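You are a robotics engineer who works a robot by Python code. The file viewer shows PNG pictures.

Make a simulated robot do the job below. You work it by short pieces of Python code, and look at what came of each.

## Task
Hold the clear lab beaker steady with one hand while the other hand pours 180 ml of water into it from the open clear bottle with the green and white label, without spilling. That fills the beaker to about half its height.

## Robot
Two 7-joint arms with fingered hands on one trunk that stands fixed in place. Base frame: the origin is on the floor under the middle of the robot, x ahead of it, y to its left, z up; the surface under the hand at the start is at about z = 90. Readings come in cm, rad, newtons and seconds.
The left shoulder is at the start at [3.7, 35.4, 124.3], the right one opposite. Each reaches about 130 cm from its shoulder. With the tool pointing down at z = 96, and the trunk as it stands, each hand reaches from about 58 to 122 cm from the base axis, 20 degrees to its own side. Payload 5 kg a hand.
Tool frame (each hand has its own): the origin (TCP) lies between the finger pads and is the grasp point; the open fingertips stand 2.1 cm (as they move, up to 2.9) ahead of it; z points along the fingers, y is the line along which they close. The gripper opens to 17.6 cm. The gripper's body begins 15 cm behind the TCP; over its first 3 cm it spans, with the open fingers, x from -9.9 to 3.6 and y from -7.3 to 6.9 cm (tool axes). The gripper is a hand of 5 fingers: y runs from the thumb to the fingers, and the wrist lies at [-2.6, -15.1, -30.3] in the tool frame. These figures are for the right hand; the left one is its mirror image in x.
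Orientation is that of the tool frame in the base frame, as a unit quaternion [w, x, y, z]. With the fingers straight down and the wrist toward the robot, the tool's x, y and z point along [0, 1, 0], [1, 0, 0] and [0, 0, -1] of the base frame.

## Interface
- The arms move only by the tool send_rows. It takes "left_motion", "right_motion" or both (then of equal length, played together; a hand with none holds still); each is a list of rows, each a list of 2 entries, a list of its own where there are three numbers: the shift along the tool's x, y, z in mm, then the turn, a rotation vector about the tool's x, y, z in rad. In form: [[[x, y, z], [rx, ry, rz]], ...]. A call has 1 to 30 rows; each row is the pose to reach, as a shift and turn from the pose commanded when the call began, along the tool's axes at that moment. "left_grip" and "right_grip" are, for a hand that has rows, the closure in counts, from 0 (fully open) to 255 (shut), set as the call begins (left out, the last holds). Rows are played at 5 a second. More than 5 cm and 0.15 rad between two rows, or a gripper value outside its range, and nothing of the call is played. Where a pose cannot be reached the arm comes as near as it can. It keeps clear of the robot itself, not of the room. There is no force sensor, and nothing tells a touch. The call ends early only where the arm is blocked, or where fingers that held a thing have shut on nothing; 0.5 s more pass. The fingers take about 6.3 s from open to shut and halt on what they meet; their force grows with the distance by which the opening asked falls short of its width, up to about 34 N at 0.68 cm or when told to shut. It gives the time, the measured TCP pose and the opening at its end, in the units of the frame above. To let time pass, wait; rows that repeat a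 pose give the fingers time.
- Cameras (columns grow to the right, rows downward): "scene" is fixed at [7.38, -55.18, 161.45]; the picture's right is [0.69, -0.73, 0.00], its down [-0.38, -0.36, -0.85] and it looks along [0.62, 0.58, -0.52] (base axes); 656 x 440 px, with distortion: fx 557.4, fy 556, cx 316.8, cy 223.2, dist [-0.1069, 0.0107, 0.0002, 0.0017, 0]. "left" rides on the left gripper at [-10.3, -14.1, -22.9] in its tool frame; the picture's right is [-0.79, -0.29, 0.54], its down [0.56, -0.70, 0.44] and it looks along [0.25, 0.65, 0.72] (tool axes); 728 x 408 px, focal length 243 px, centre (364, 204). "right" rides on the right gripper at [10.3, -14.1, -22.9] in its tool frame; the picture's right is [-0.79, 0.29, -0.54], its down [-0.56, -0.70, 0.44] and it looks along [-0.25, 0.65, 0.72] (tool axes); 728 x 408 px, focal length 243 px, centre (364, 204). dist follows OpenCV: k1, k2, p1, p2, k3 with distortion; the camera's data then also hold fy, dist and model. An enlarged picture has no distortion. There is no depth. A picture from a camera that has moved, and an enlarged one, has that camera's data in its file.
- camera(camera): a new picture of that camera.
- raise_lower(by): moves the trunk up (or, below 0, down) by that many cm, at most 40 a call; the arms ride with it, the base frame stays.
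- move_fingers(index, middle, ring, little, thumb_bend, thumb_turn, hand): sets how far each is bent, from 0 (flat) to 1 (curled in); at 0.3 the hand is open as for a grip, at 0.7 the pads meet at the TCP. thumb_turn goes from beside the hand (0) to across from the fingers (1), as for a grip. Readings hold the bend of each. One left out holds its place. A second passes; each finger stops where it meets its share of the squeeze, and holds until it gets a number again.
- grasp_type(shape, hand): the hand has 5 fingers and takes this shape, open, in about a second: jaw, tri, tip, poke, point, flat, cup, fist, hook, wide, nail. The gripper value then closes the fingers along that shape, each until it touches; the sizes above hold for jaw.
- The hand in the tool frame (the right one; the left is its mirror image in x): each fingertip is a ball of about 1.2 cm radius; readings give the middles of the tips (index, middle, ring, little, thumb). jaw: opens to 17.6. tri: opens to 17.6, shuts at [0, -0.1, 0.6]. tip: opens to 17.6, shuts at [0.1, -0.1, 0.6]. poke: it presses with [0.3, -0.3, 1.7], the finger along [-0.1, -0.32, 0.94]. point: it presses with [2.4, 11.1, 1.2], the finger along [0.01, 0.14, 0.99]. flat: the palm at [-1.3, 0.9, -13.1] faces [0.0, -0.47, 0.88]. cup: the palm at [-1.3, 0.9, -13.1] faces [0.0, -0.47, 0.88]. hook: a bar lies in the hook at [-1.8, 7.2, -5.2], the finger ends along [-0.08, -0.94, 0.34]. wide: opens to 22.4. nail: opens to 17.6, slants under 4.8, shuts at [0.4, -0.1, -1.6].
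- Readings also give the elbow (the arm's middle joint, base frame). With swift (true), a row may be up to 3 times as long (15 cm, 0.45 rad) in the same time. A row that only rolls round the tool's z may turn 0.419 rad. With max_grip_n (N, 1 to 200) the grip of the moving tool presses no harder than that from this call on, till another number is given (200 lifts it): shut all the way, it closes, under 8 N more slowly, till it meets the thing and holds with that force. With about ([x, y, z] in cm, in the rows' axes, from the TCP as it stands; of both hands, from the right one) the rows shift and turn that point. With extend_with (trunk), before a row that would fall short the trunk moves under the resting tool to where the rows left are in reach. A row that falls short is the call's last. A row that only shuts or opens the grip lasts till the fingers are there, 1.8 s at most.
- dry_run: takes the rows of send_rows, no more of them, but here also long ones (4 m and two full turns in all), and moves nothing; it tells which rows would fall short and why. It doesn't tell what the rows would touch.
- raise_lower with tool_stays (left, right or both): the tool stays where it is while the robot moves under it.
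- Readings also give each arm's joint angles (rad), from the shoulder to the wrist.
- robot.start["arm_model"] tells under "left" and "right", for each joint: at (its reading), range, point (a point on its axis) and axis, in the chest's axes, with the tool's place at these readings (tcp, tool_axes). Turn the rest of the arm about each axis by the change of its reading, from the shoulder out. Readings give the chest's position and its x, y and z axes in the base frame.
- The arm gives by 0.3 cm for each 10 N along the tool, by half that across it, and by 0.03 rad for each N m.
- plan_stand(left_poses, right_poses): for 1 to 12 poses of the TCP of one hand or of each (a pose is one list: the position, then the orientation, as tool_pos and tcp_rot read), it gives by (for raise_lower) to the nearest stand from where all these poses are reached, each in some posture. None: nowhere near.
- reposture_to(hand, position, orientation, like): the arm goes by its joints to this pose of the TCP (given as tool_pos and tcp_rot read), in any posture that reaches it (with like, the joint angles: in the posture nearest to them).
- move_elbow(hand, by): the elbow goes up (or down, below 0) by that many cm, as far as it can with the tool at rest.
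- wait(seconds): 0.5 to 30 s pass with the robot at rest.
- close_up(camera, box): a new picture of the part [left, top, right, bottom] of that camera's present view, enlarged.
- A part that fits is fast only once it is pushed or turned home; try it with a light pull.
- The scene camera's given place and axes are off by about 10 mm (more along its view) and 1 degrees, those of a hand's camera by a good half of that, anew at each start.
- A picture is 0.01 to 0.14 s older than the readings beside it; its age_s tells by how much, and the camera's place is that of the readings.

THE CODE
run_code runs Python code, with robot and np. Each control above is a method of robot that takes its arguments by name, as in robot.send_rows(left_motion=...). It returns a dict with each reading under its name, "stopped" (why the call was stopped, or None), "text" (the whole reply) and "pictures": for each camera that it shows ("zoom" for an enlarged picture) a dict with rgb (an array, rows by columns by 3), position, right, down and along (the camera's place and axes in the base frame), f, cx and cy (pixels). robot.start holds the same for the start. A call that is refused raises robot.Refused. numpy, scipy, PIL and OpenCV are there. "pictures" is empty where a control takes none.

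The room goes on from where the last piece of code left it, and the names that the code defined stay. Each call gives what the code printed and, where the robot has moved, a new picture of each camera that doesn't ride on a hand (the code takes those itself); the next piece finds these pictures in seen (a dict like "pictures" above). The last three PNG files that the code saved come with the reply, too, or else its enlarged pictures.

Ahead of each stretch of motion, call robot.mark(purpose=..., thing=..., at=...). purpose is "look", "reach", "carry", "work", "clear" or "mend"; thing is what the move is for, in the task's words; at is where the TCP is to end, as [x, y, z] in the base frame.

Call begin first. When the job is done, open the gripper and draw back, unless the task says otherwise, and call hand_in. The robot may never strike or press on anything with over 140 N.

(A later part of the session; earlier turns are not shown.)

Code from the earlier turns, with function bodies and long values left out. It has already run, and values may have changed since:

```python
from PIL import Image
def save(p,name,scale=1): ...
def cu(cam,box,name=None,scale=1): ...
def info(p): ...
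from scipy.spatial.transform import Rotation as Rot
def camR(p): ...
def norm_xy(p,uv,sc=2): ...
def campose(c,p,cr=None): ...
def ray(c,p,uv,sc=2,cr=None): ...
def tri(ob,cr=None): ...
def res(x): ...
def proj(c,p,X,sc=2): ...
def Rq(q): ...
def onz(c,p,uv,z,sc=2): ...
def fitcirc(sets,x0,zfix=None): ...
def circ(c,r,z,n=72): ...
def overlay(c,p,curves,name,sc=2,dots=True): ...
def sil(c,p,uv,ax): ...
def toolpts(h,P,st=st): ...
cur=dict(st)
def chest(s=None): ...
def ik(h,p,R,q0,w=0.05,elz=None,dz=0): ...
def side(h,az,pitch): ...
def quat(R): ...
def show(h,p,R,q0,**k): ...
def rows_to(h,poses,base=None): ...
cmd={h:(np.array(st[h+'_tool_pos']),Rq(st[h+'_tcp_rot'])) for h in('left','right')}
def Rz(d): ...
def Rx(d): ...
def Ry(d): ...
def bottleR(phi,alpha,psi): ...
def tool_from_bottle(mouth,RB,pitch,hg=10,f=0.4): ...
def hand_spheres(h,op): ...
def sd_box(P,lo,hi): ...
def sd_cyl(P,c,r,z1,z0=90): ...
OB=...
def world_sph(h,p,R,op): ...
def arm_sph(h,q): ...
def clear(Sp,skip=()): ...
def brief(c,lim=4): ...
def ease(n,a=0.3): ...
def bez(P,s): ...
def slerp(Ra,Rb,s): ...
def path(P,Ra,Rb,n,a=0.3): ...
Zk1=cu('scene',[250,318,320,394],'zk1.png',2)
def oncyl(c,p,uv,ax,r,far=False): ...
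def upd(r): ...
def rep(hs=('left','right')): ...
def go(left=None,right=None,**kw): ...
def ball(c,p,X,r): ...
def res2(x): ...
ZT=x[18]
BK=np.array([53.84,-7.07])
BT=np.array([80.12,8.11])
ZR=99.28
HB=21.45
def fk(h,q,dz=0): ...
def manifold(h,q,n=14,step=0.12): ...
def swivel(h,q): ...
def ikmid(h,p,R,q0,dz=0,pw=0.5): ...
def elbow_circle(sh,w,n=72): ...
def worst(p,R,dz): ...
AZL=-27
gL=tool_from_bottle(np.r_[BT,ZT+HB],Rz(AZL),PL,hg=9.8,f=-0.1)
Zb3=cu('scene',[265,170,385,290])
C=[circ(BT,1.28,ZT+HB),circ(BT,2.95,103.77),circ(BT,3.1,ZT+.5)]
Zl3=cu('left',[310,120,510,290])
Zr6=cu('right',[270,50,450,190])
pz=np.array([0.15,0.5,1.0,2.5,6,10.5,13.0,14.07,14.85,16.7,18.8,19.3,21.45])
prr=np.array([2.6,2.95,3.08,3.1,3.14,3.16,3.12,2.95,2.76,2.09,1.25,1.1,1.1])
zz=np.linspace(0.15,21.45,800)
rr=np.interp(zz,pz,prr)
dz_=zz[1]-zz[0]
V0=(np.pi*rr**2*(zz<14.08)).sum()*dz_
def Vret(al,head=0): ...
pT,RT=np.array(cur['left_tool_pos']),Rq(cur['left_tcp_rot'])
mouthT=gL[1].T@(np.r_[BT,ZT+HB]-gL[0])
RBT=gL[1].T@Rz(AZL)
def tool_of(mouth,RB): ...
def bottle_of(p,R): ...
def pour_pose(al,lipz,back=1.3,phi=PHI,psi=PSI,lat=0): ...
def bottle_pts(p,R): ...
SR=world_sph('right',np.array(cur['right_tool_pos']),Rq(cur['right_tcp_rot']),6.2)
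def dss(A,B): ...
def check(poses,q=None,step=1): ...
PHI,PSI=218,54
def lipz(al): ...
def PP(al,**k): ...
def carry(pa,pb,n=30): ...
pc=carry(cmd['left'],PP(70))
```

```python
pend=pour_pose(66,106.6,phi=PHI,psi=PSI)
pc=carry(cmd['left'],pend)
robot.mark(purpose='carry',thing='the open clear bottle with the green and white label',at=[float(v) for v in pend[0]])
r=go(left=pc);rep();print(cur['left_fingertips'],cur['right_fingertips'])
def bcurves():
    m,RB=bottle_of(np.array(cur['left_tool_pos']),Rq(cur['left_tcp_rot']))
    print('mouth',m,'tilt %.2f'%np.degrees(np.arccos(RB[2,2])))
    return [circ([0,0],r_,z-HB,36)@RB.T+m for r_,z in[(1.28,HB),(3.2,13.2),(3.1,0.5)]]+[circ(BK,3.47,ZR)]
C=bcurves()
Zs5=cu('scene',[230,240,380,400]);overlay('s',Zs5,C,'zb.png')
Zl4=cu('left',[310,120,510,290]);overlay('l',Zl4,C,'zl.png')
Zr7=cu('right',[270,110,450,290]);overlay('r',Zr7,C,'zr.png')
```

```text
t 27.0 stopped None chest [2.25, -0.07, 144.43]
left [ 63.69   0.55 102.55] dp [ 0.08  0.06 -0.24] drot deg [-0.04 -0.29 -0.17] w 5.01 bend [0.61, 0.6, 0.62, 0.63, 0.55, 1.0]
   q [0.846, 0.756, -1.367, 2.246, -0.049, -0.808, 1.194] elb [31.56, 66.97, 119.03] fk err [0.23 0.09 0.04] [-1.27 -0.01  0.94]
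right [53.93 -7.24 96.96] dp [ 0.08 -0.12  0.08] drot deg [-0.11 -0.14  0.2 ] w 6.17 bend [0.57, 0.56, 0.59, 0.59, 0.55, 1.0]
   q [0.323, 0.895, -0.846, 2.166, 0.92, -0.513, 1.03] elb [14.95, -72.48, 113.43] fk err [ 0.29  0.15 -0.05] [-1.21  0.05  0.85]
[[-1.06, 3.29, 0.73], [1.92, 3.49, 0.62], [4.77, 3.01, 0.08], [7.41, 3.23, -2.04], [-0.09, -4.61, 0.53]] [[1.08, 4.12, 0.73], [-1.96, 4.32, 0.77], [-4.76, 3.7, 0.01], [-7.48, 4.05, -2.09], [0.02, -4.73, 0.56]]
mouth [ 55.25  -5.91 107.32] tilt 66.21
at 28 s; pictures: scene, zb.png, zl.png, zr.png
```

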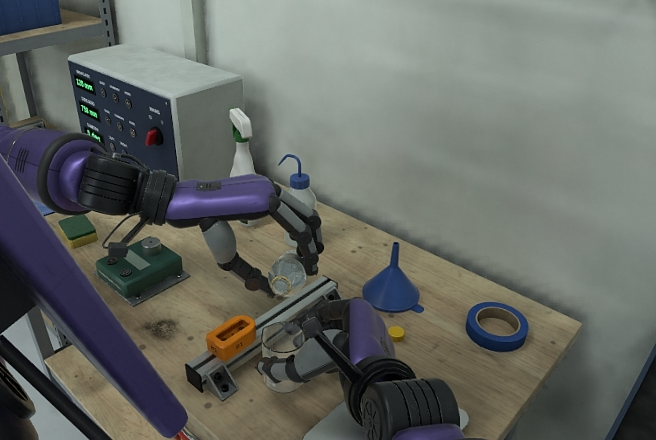

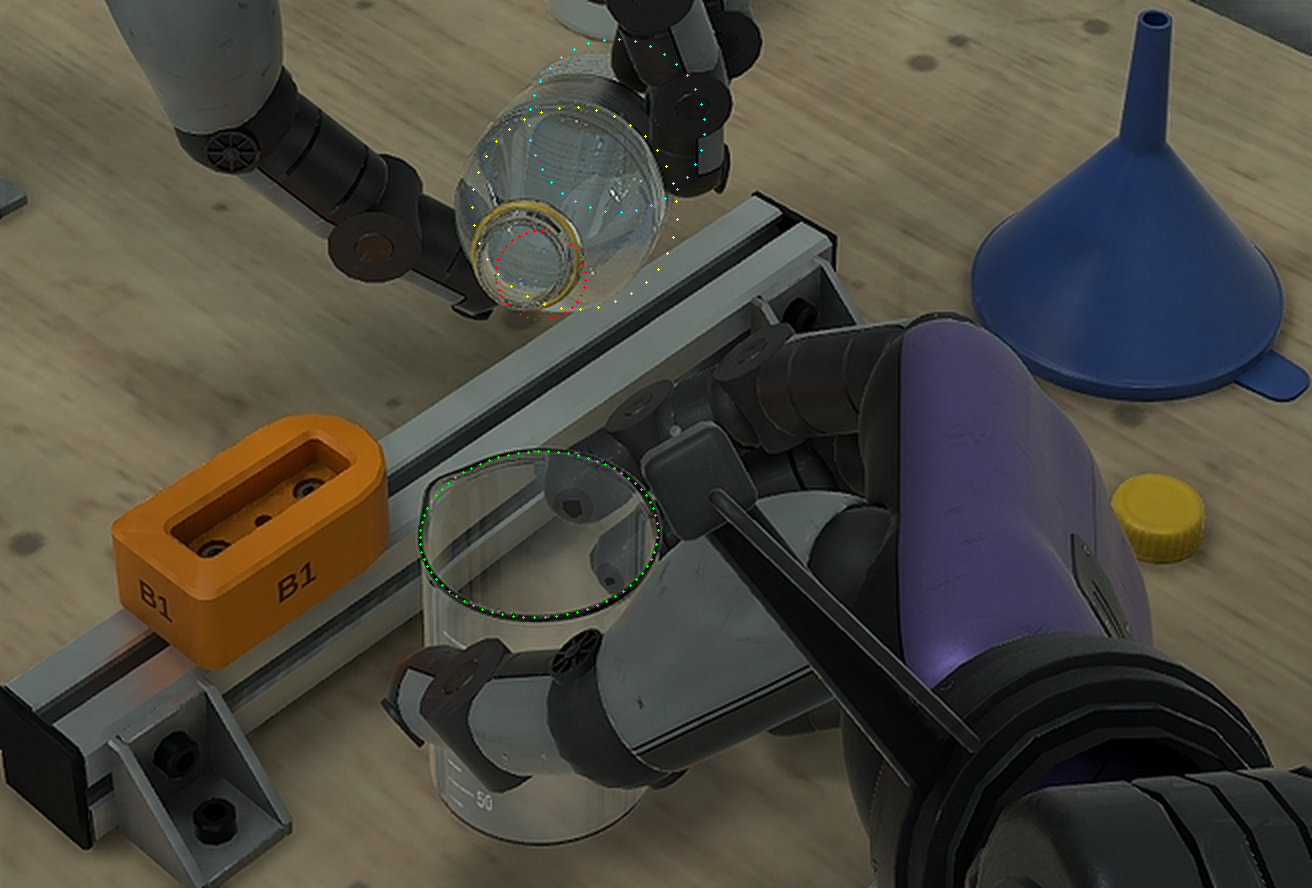

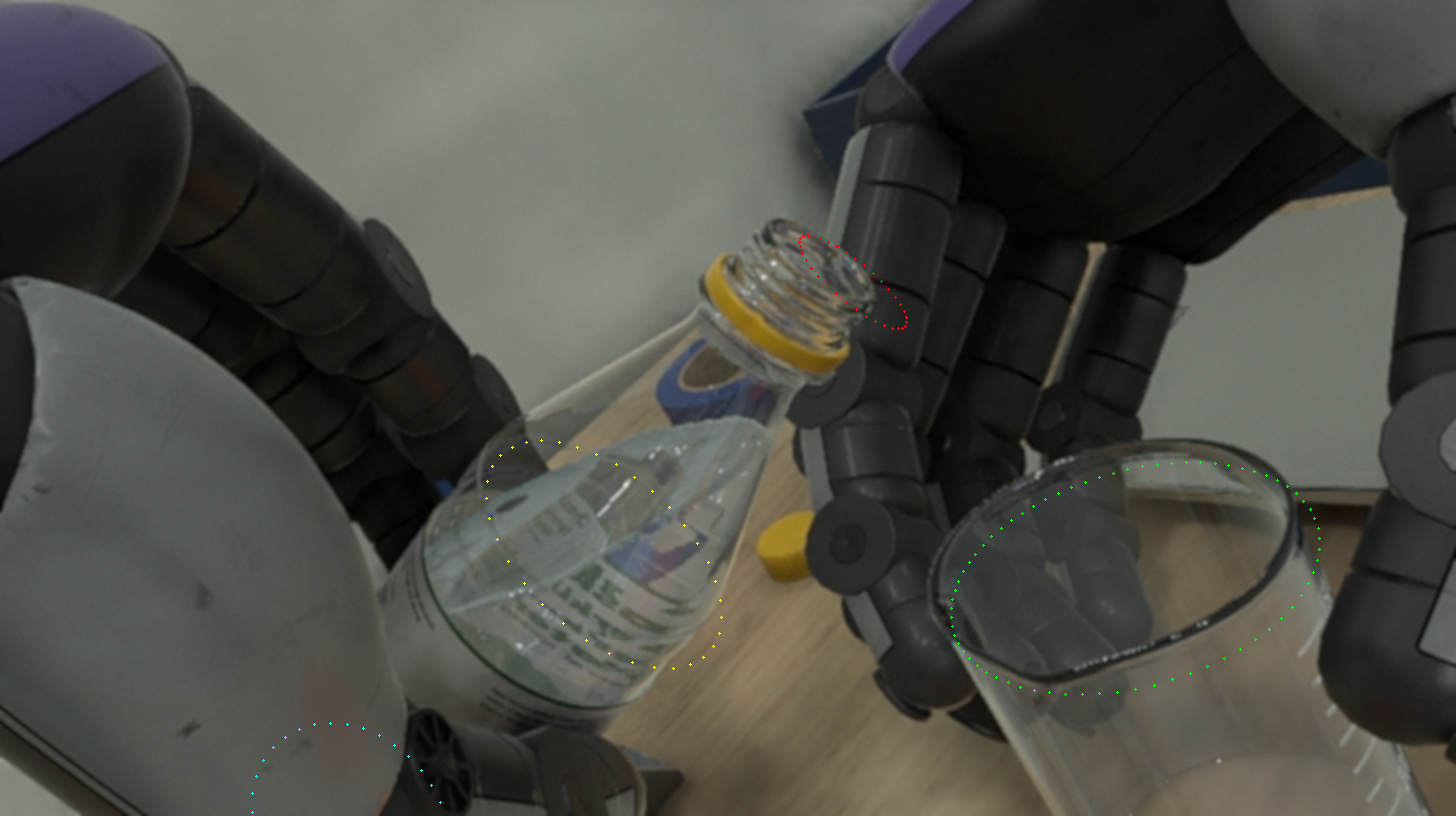

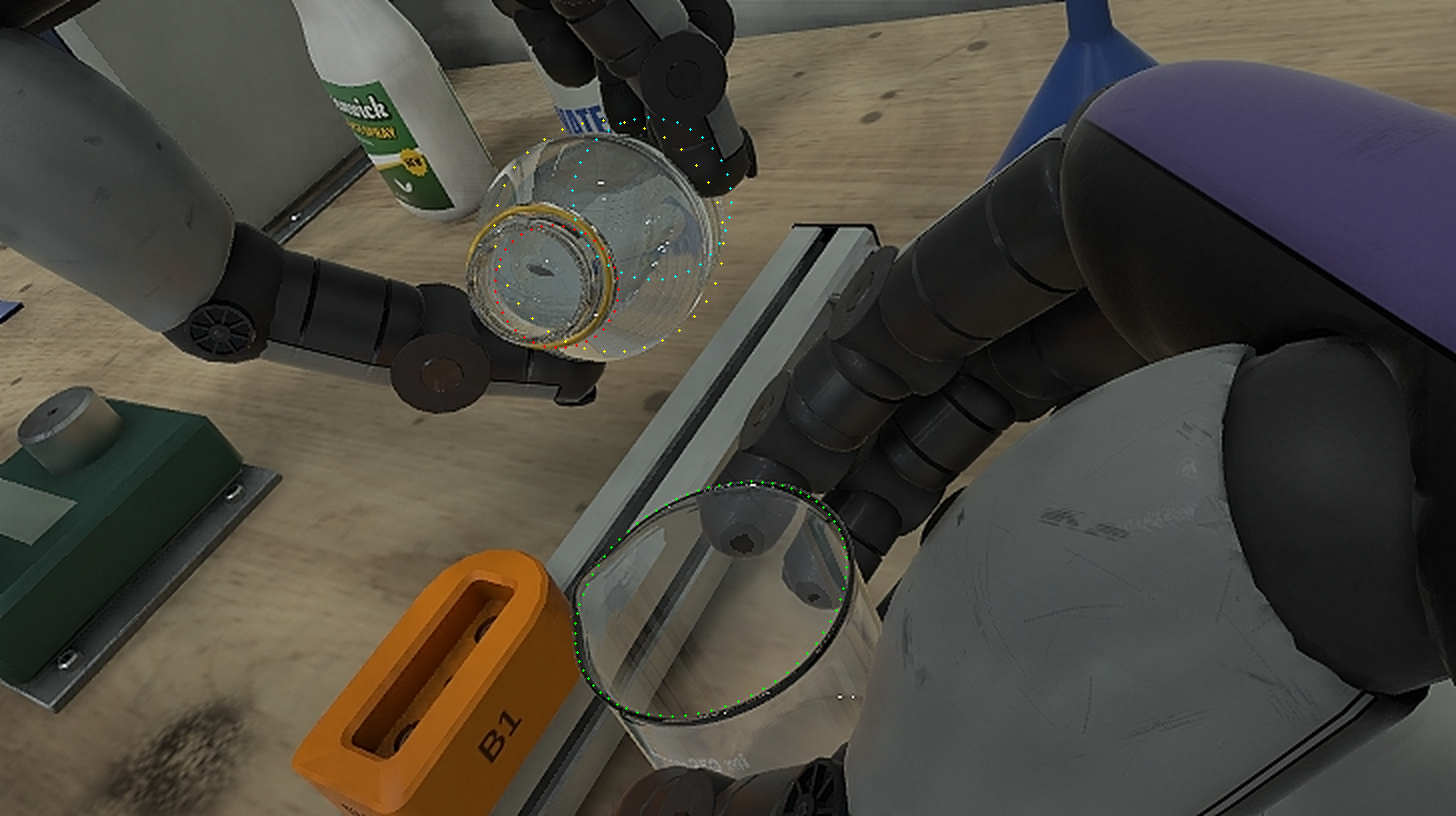

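```python
def lipz(al): return float(np.interp(al,[60,66,70,74,77,80,83,90],[108.5,106.6,105,103.6,102.8,102.3,102.0,101.9]))
def PP(al): return pour_pose(al,lipz(al),phi=PHI,psi=PSI,back=float(np.interp(al,[66,74],[1.3,1.1])),lat=float(np.interp(al,[66,74],[0,0.38])))
BOXS=[250,300,320,394];BOXL=[400,160,600,370];BOXR=[300,170,410,290]
def snap():
    o={}
    for c,cam,b in(('s','scene',BOXS),('l','left',BOXL),('r','right',BOXR)):
        r=robot.close_up(camera=cam,box=b);o[c]=r['pictures']['zoom'];o['t'+c]=r.get('time')
    print('times',o['ts'],o['tl'],o['tr']);return o
P0=snap()
rate=np.array([.4,.9,1.3,1.4,1.3,1.1,.9,.75,.6,.5,.45,.4]+[.36]*14+[.32,.28,.22,.14])
als=66+np.cumsum(rate)*16/rate.sum();print(als)
robot.mark(purpose='work',thing='pour 180 ml of water from the bottle into the clear lab beaker',at=[float(v) for v in PP(86)[0]])
r=go(left=[PP(a) for a in als]);rep()
P1=snap();C=bcurves()
save(P1['s'],'zb.png',2);save(P1['l'],'zl.png',2);save(P1['r'],'zr.png',2)
```

```text
times None None None
[66.4  67.3  68.6  70.   71.3  72.4  73.3  74.05 74.65 75.15 75.6  76.   76.36 76.72 77.08 77.44 77.8  78.16 78.52 78.88 79.24 79.6  79.96 80.32
 80.68 81.04 81.36 81.64 81.86 82.  ]
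t 34.5 stopped None chest [2.25, -0.06, 144.45]
left [ 64.03   0.57 101.32] dp [-0.15  0.12 -0.17] drot deg [-0.1  -0.19  0.29] w 5.05 bend [0.61, 0.6, 0.62, 0.63, 0.55, 1.0]
   q [0.806, 0.696, -1.426, 2.25, -0.286, -0.93, 1.065] elb [31.51, 64.72, 116.67] fk err [ 0.26 -0.06 -0.04] [-1.24 -0.16  0.86]
right [53.93 -7.23 96.96] dp [ 0.08 -0.11  0.08] drot deg [-0.11 -0.14  0.2 ] w 6.17 bend [0.57, 0.56, 0.59, 0.59, 0.55, 1.0]
   q [0.323, 0.895, -0.846, 2.164, 0.922, -0.513, 1.03] elb [14.95, -72.48, 113.43] fk err [ 0.35  0.09 -0.11] [-1.15 -0.01  0.79]
times None None None
mouth [ 54.94  -6.52 103.  ] tilt 82.09
at 35 s; pictures: scene, zb.png, zl.png, zr.png
```

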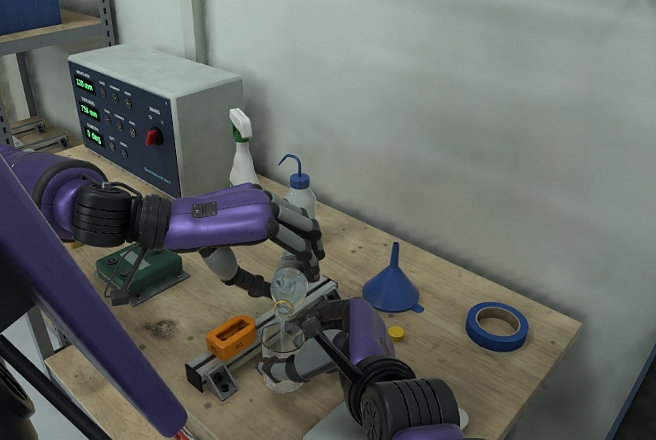

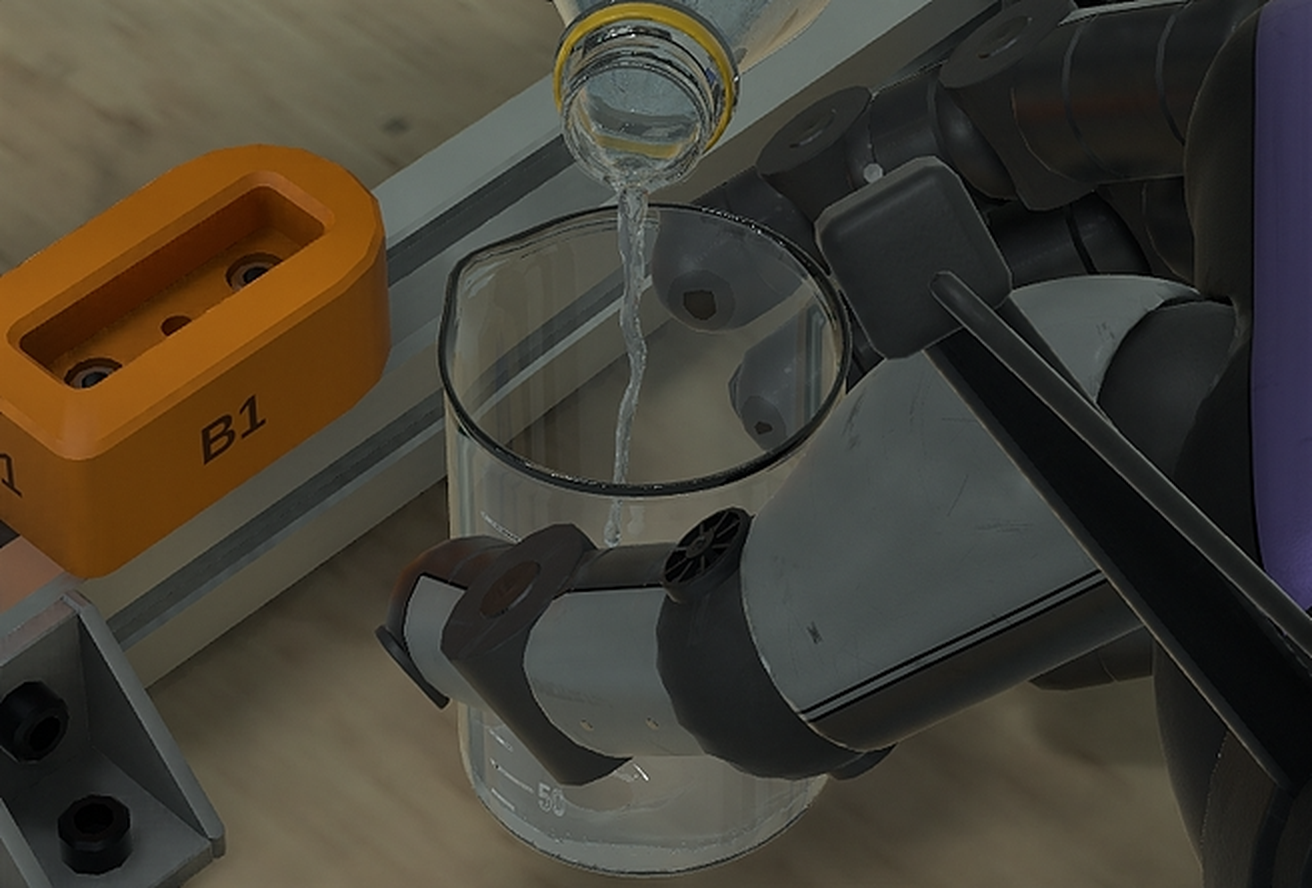

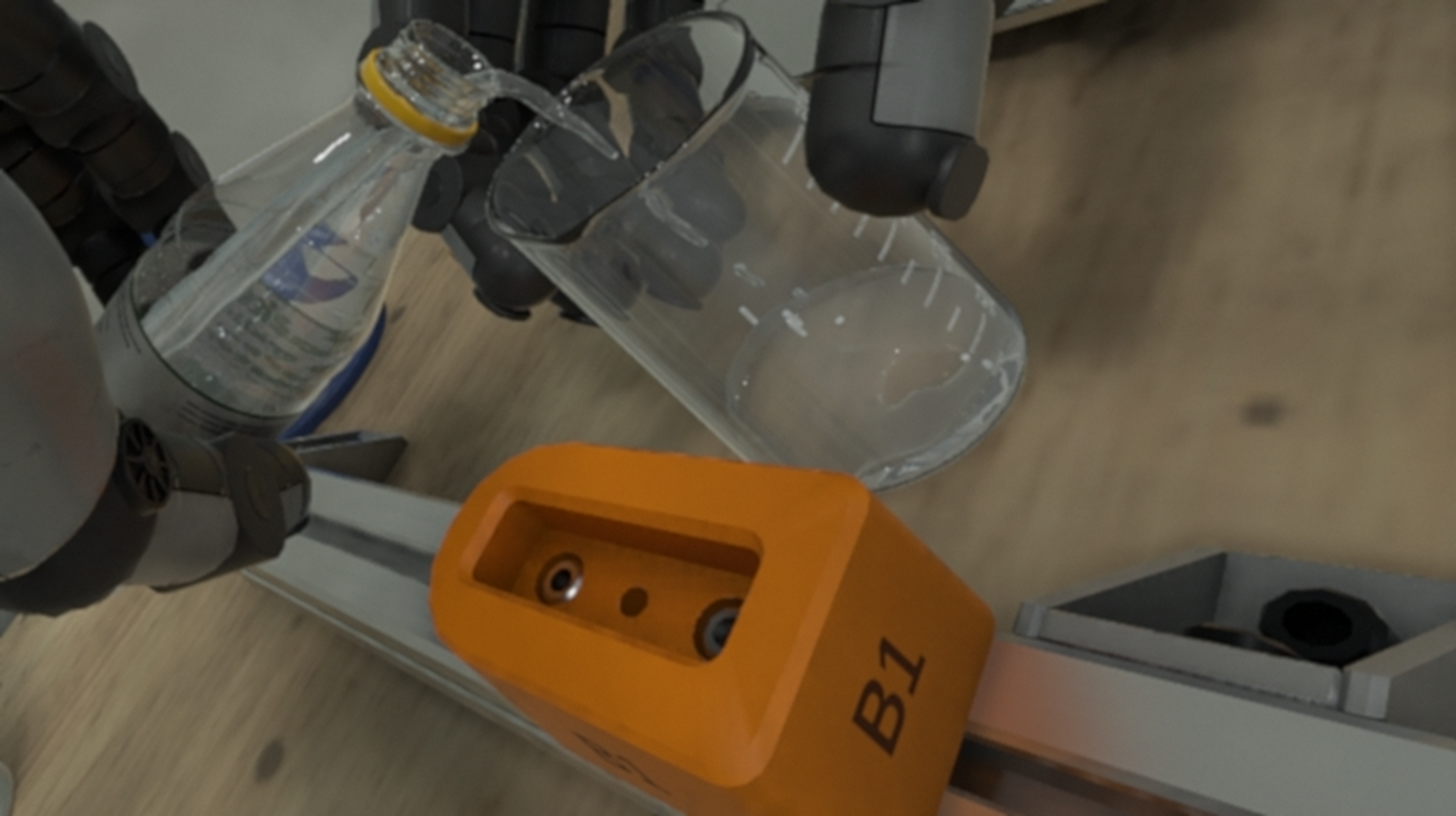

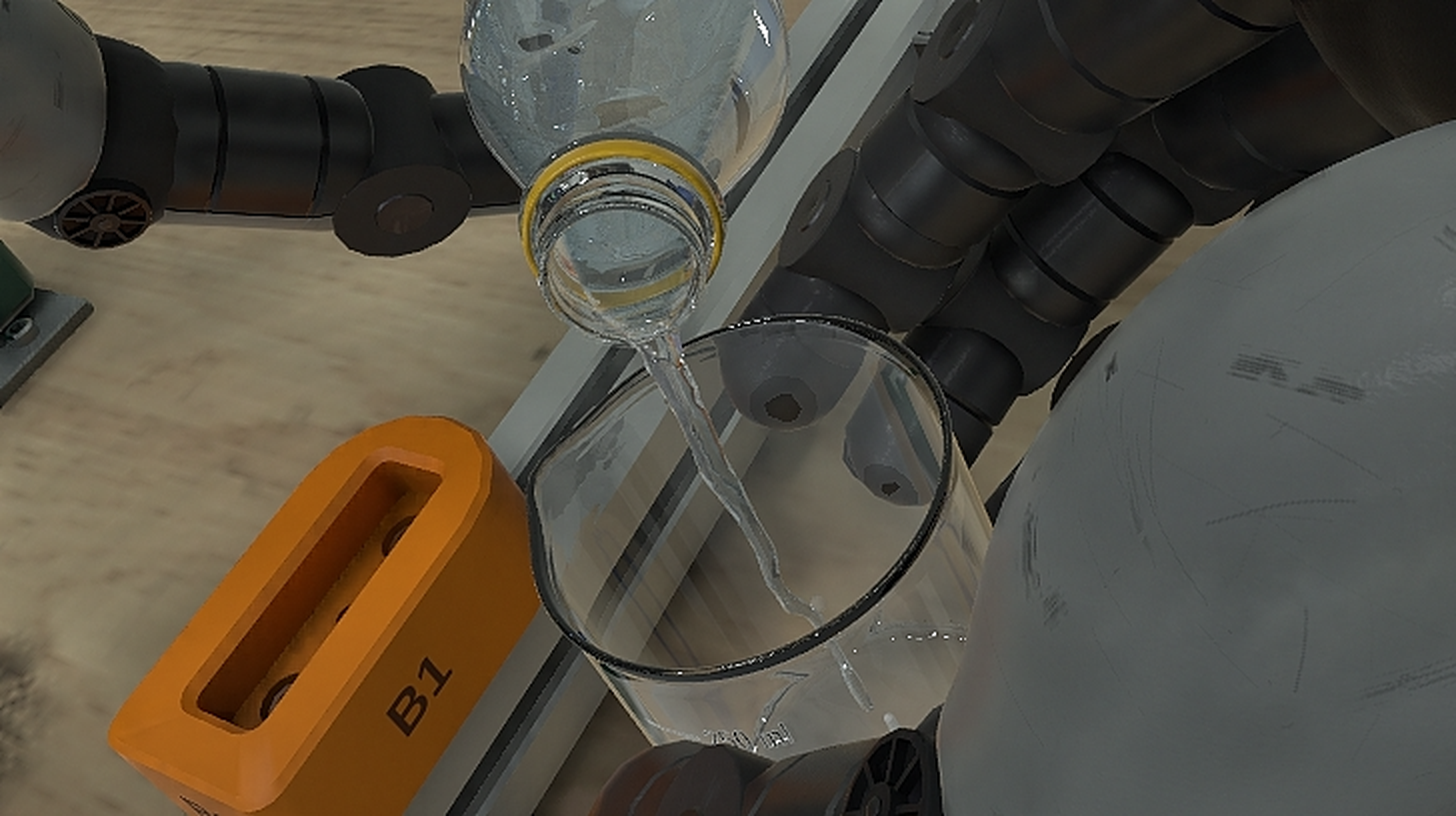

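```python
BOXL=[440,160,600,300]
P2=snap();print(robot.camera(camera='scene')['text'])
save(P2['s'],'zb.png',2);save(P2['l'],'zl.png',2);save(P2['r'],'zr.png',2)
```

```text
times None None None
taken
at 39 s; pictures: zb.png, zl.png, zr.png
```

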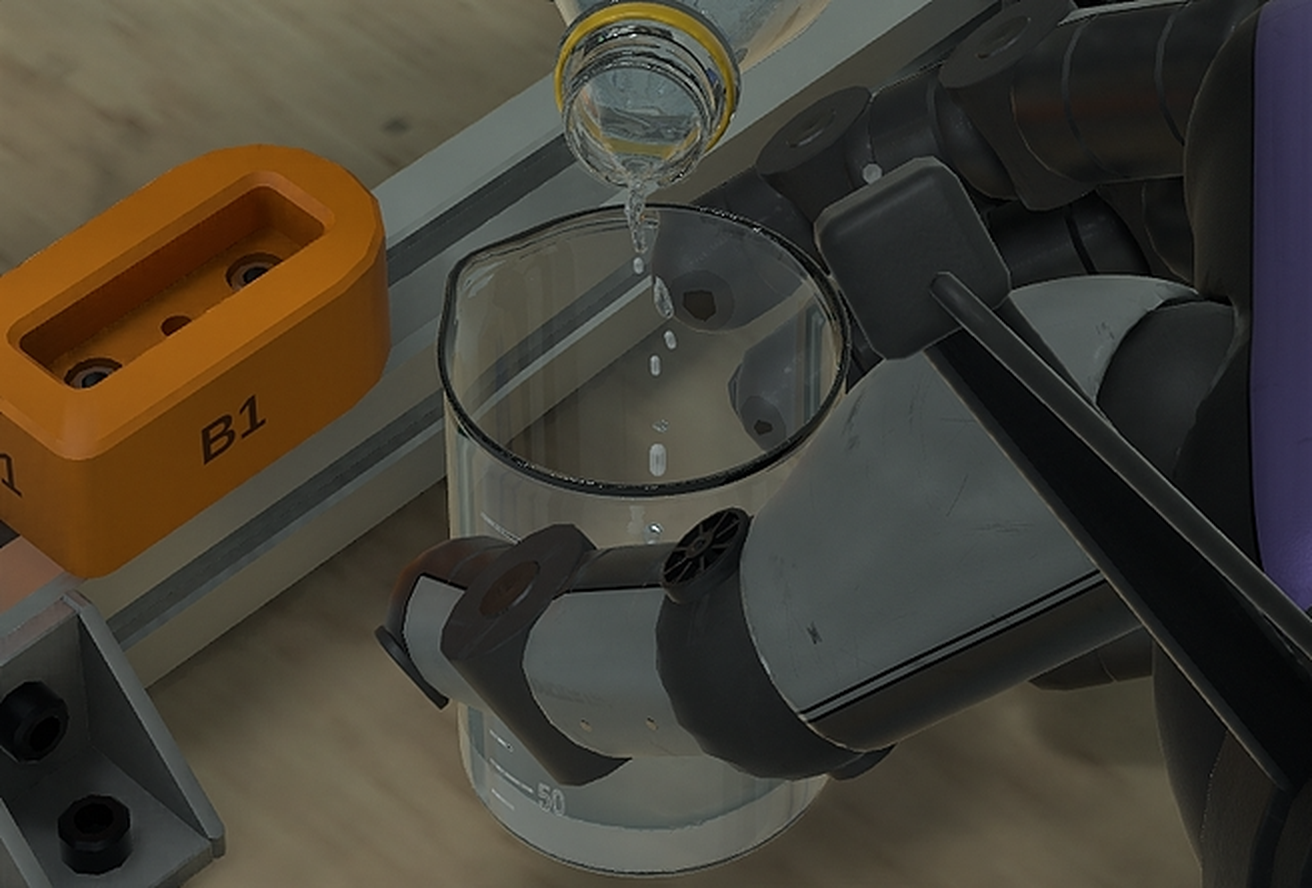

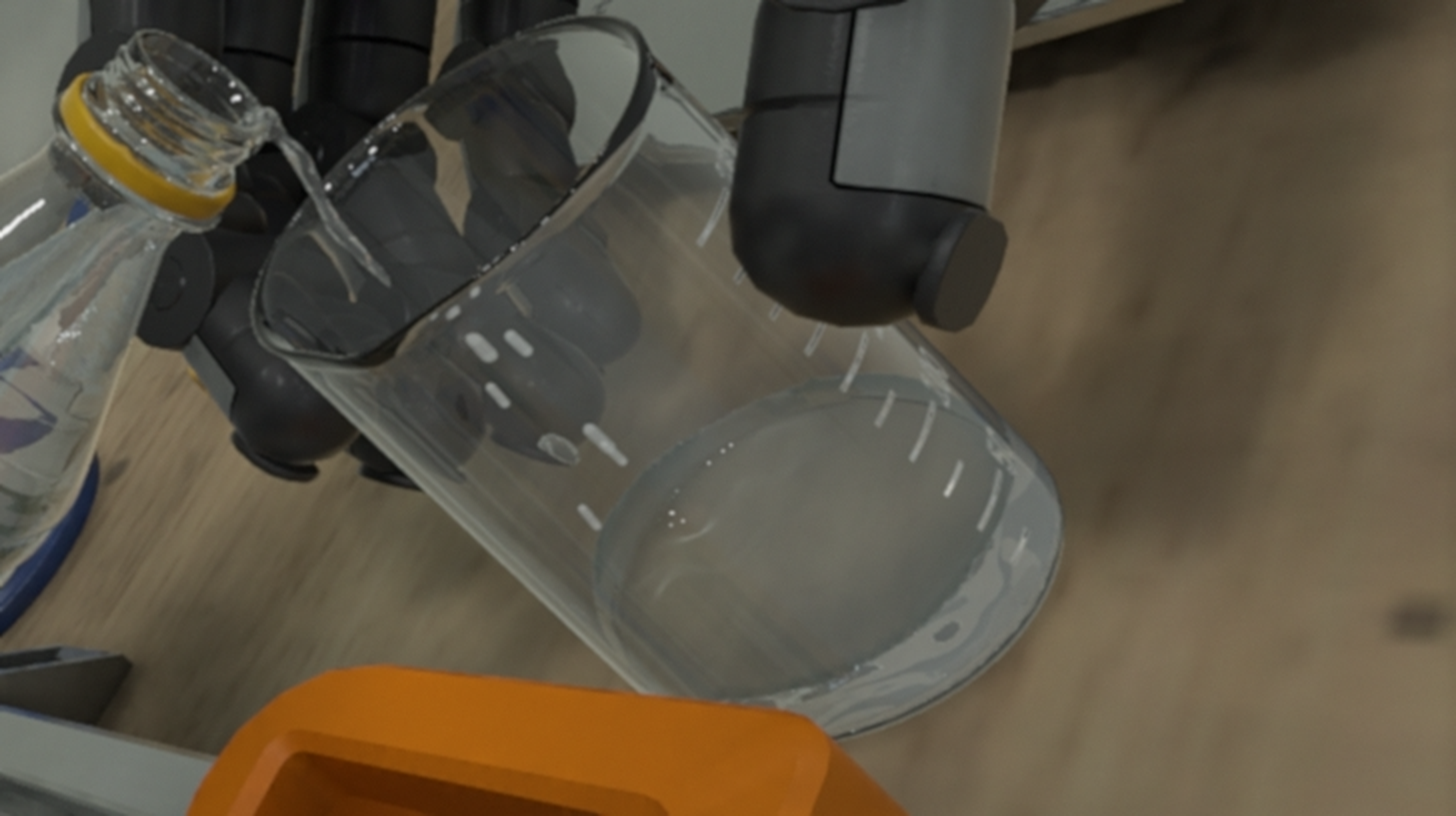

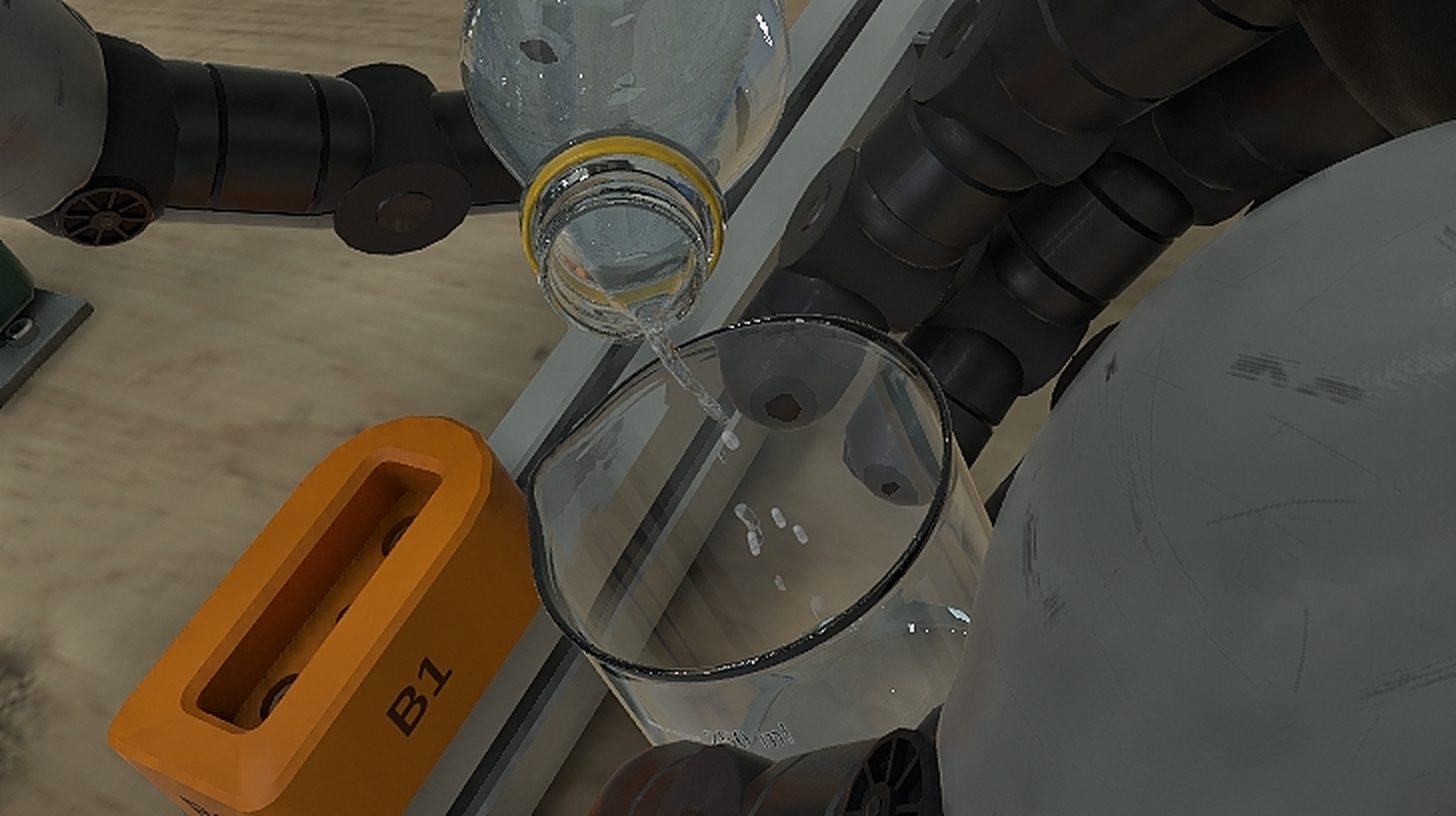

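```python
mk=[(250,(439,426),(490,463)),(200,(443,505),(494,542)),(150,(446,580),(497,618)),(100,(450,655),(500,693)),(50,(453,730),(503,768))]
zs=[np.mean([oncyl('s',Zk1,a,BK,3.41)[0],oncyl('s',Zk1,b,BK,3.41)[0]]) for _,a,b in mk]
ML=np.polyfit(zs,[m[0] for m in mk],1);print(ML,zs,'z0',-ML[1]/ML[0],'r',np.sqrt(ML[0]/np.pi))
RI=np.sqrt(ML[0]/np.pi)
for uv in[(650,831),(590,826),(720,820),(760,805)]:print(np.polyval(ML,oncyl('s',P2['s'],uv,BK,RI)[0]))
def crop(p,box,sc=4):
    a=Image.fromarray(p['rgb']).crop([int(v/2) for v in box]);a=np.array(a.resize((a.width*sc,a.height*sc),Image.LANCZOS)).astype(float);return np.clip((a-50)*2.6,0,255).astype(np.uint8)
Image.fromarray(np.vstack([crop(P['s'],[440,740,860,888],6) for P in(P1,P2)])).save('c.png')
A_=np.arange(70,94,0.25);H_=np.arange(-1,2.2,0.05)
TAB=np.array([[V0-Vret(a,h) for h in H_] for a in A_])
def head(al,V):
    i=np.clip((al-70)/0.25,0,len(A_)-1.001);k=int(i);row=TAB[k]*(1-(i-k))+TAB[k+1]*(i-k);return np.interp(-V,-row,H_)
def simulate(ts,As,off,K,ex=2,tend=None):
    t=ts[0];V=0;out=[]
    while t<(tend or ts[-1]):
        h=max(0,head(np.interp(t-0.25,ts,As)+off,V));Q=K*h**ex;V+=Q*0.02;t+=0.02;out.append((t,V,Q,h))
    return np.array(out)
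TS=list(28.0+0.2*np.arange(31));AS=[66]+list(als)
for off,K,ex in[(-1.9,31,2),(-1.7,31,2),(-1.3,20,2),(-2.1,25,1.5),(-2.2,45,2)]:
    o=simulate(TS,AS,off,K,ex,44);print(off,K,ex,[o[np.searchsorted(o[:,0],t),1:] for t in(34.5,38.6,42.7)])
```

```text
[   33.37 -2996.79] [np.float64(97.28860712963393), np.float64(95.7784669854779), np.float64(94.29529874719492), np.float64(92.80845254252455), np.float64(91.28277330301292)] z0 89.79611106484583 r 3.2593031041265728
35.83253293950884
34.356320379826684
35.14294265855824
32.59948056573876
-1.9 31 2 [array([14.07,  9.15,  0.54]), array([35.26,  2.97,  0.31]), array([43.84,  1.48,  0.22])]
-1.7 31 2 [array([15.7 ,  9.81,  0.56]), array([38.2 ,  3.13,  0.32]), array([47.19,  1.55,  0.22])]
-1.3 20 2 [array([13.87,  8.67,  0.66]), array([36.22,  3.48,  0.42]), array([46.72,  1.9 ,  0.31])]
-2.1 25 1.5 [array([14.36,  8.91,  0.5 ]), array([36.56,  3.25,  0.26]), array([45.87,  1.57,  0.16])]
-2.2 45 2 [array([15.51,  9.99,  0.47]), array([36.22,  2.61,  0.24]), array([43.46,  1.2 ,  0.16])]
at 39 s; pictures: c.png
```

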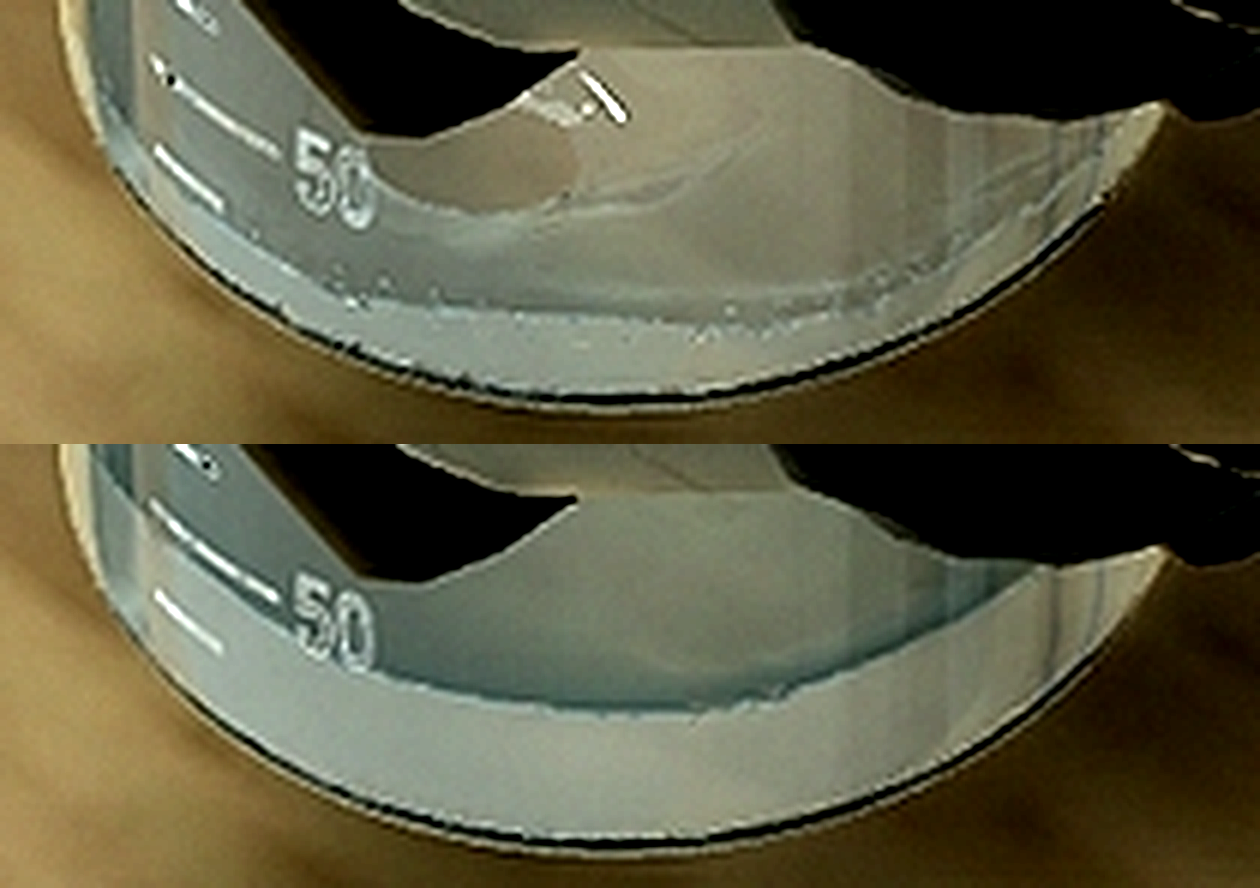

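```python
for af,n,hold in[(88.0,14,6),(88.4,14,6),(88.4,14,12),(88.8,14,6)]:
    a2=list(82+(af-82)*ease(n,.3))+[af]*hold
    T2=TS+[42.9]+list(42.9+0.2*np.arange(1,len(a2)+1));A2=AS+[82]+a2;te=T2[-1]+0.55
    print(af,n,hold,te)
    for off,K,ex in[(-1.9,31,2),(-1.35,20,2),(-2.15,25,1.5),(-2.25,45,2)]:
        o=simulate(T2,A2,off,K,ex,te+9);print('  ',o[:,2].max().round(),[o[np.searchsorted(o[:,0],t),1:3] for t in(te,te+4.2,te+8.4)])
```

```text
88.0 14 6 47.449999999999996
   34.0 [array([124.35,  14.89]), array([158.74,   4.53]), array([171.85,   2.16])]
   29.0 [array([117.42,  15.16]), array([155.76,   5.53]), array([172.36,   2.83])]
   27.0 [array([114.7 ,  15.52]), array([154.34,   5.61]), array([170.54,   2.62])]
   40.0 [array([131.05,  14.07]), array([161.17,   3.68]), array([171.52,   1.66])]
88.4 14 6 47.449999999999996
   38.0 [array([131.29,  15.85]), array([167.42,   4.7 ]), array([180.94,   2.21])]
   31.0 [array([123.46,  16.22]), array([163.96,   5.77]), array([181.19,   2.92])]
   29.0 [array([120.18,  16.64]), array([162.33,   5.91]), array([179.31,   2.73])]
   43.0 [array([138.67,  14.88]), array([170.12,   3.79]), array([180.74,   1.69])]
88.4 14 12 48.65
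   38.0 [array([146.58,  10.32]), array([172.4 ,   3.68]), array([183.37,   1.86])]
   31.0 [array([139.71,  11.38]), array([170.16,   4.64]), array([184.42,   2.49])]
   29.0 [array([137.05,  11.91]), array([168.61,   4.64]), array([182.29,   2.26])]
   43.0 [array([152.56,   9.09]), array([174.1 ,   2.91]), array([182.59,   1.41])]
88.8 14 6 47.449999999999996
   41.0 [array([138.37,  16.78]), array([176.18,   4.86]), array([190.07,   2.26])]
   34.0 [array([129.65,  17.27]), array([172.26,   6.  ]), array([190.07,   3.  ])]
   32.0 [array([125.75,  17.77]), array([170.4,   6.2]), array([188.13,   2.83])]
   47.0 [array([146.41,  15.67]), array([179.14,   3.9 ]), array([190.01,   1.72])]
at 39 s; pictures: none, as the robot has not moved
```

```python
af=88.2
a2=list(82+(af-82)*ease(17,.25))+[af]*7
poses2=[PP(a) for a in a2]
r=go(left=poses2);t2=cur['time']
P3=snap();rep();C=bcurves()
save(P3['s'],'zb.png',2);save(P3['l'],'zl.png',2);save(P3['r'],'zr.png',2)
```

```text
times None None None
t 45.8 stopped None chest [2.24, -0.06, 144.49]
left [ 64.26   0.51 102.48] dp [ 0.08  0.06 -0.1 ] drot deg [0.08 0.14 0.13] w 5.05 bend [0.61, 0.6, 0.62, 0.63, 0.55, 1.0]
   q [0.826, 0.679, -1.454, 2.267, -0.332, -0.99, 0.997] elb [32.53, 64.06, 116.94] fk err [0.24 0.18 0.05] [-1.26  0.08  0.95]
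right [53.93 -7.23 96.95] dp [ 0.08 -0.11  0.07] drot deg [-0.11 -0.14  0.2 ] w 6.17 bend [0.57, 0.56, 0.59, 0.59, 0.55, 1.0]
   q [0.321, 0.895, -0.846, 2.164, 0.92, -0.511, 1.03] elb [14.95, -72.48, 113.43] fk err [ 0.3   0.09 -0.12] [-1.2  -0.01  0.78]
mouth [ 55.07  -6.63 102.94] tilt 88.14
at 46 s; pictures: scene, zb.png, zl.png, zr.png
```

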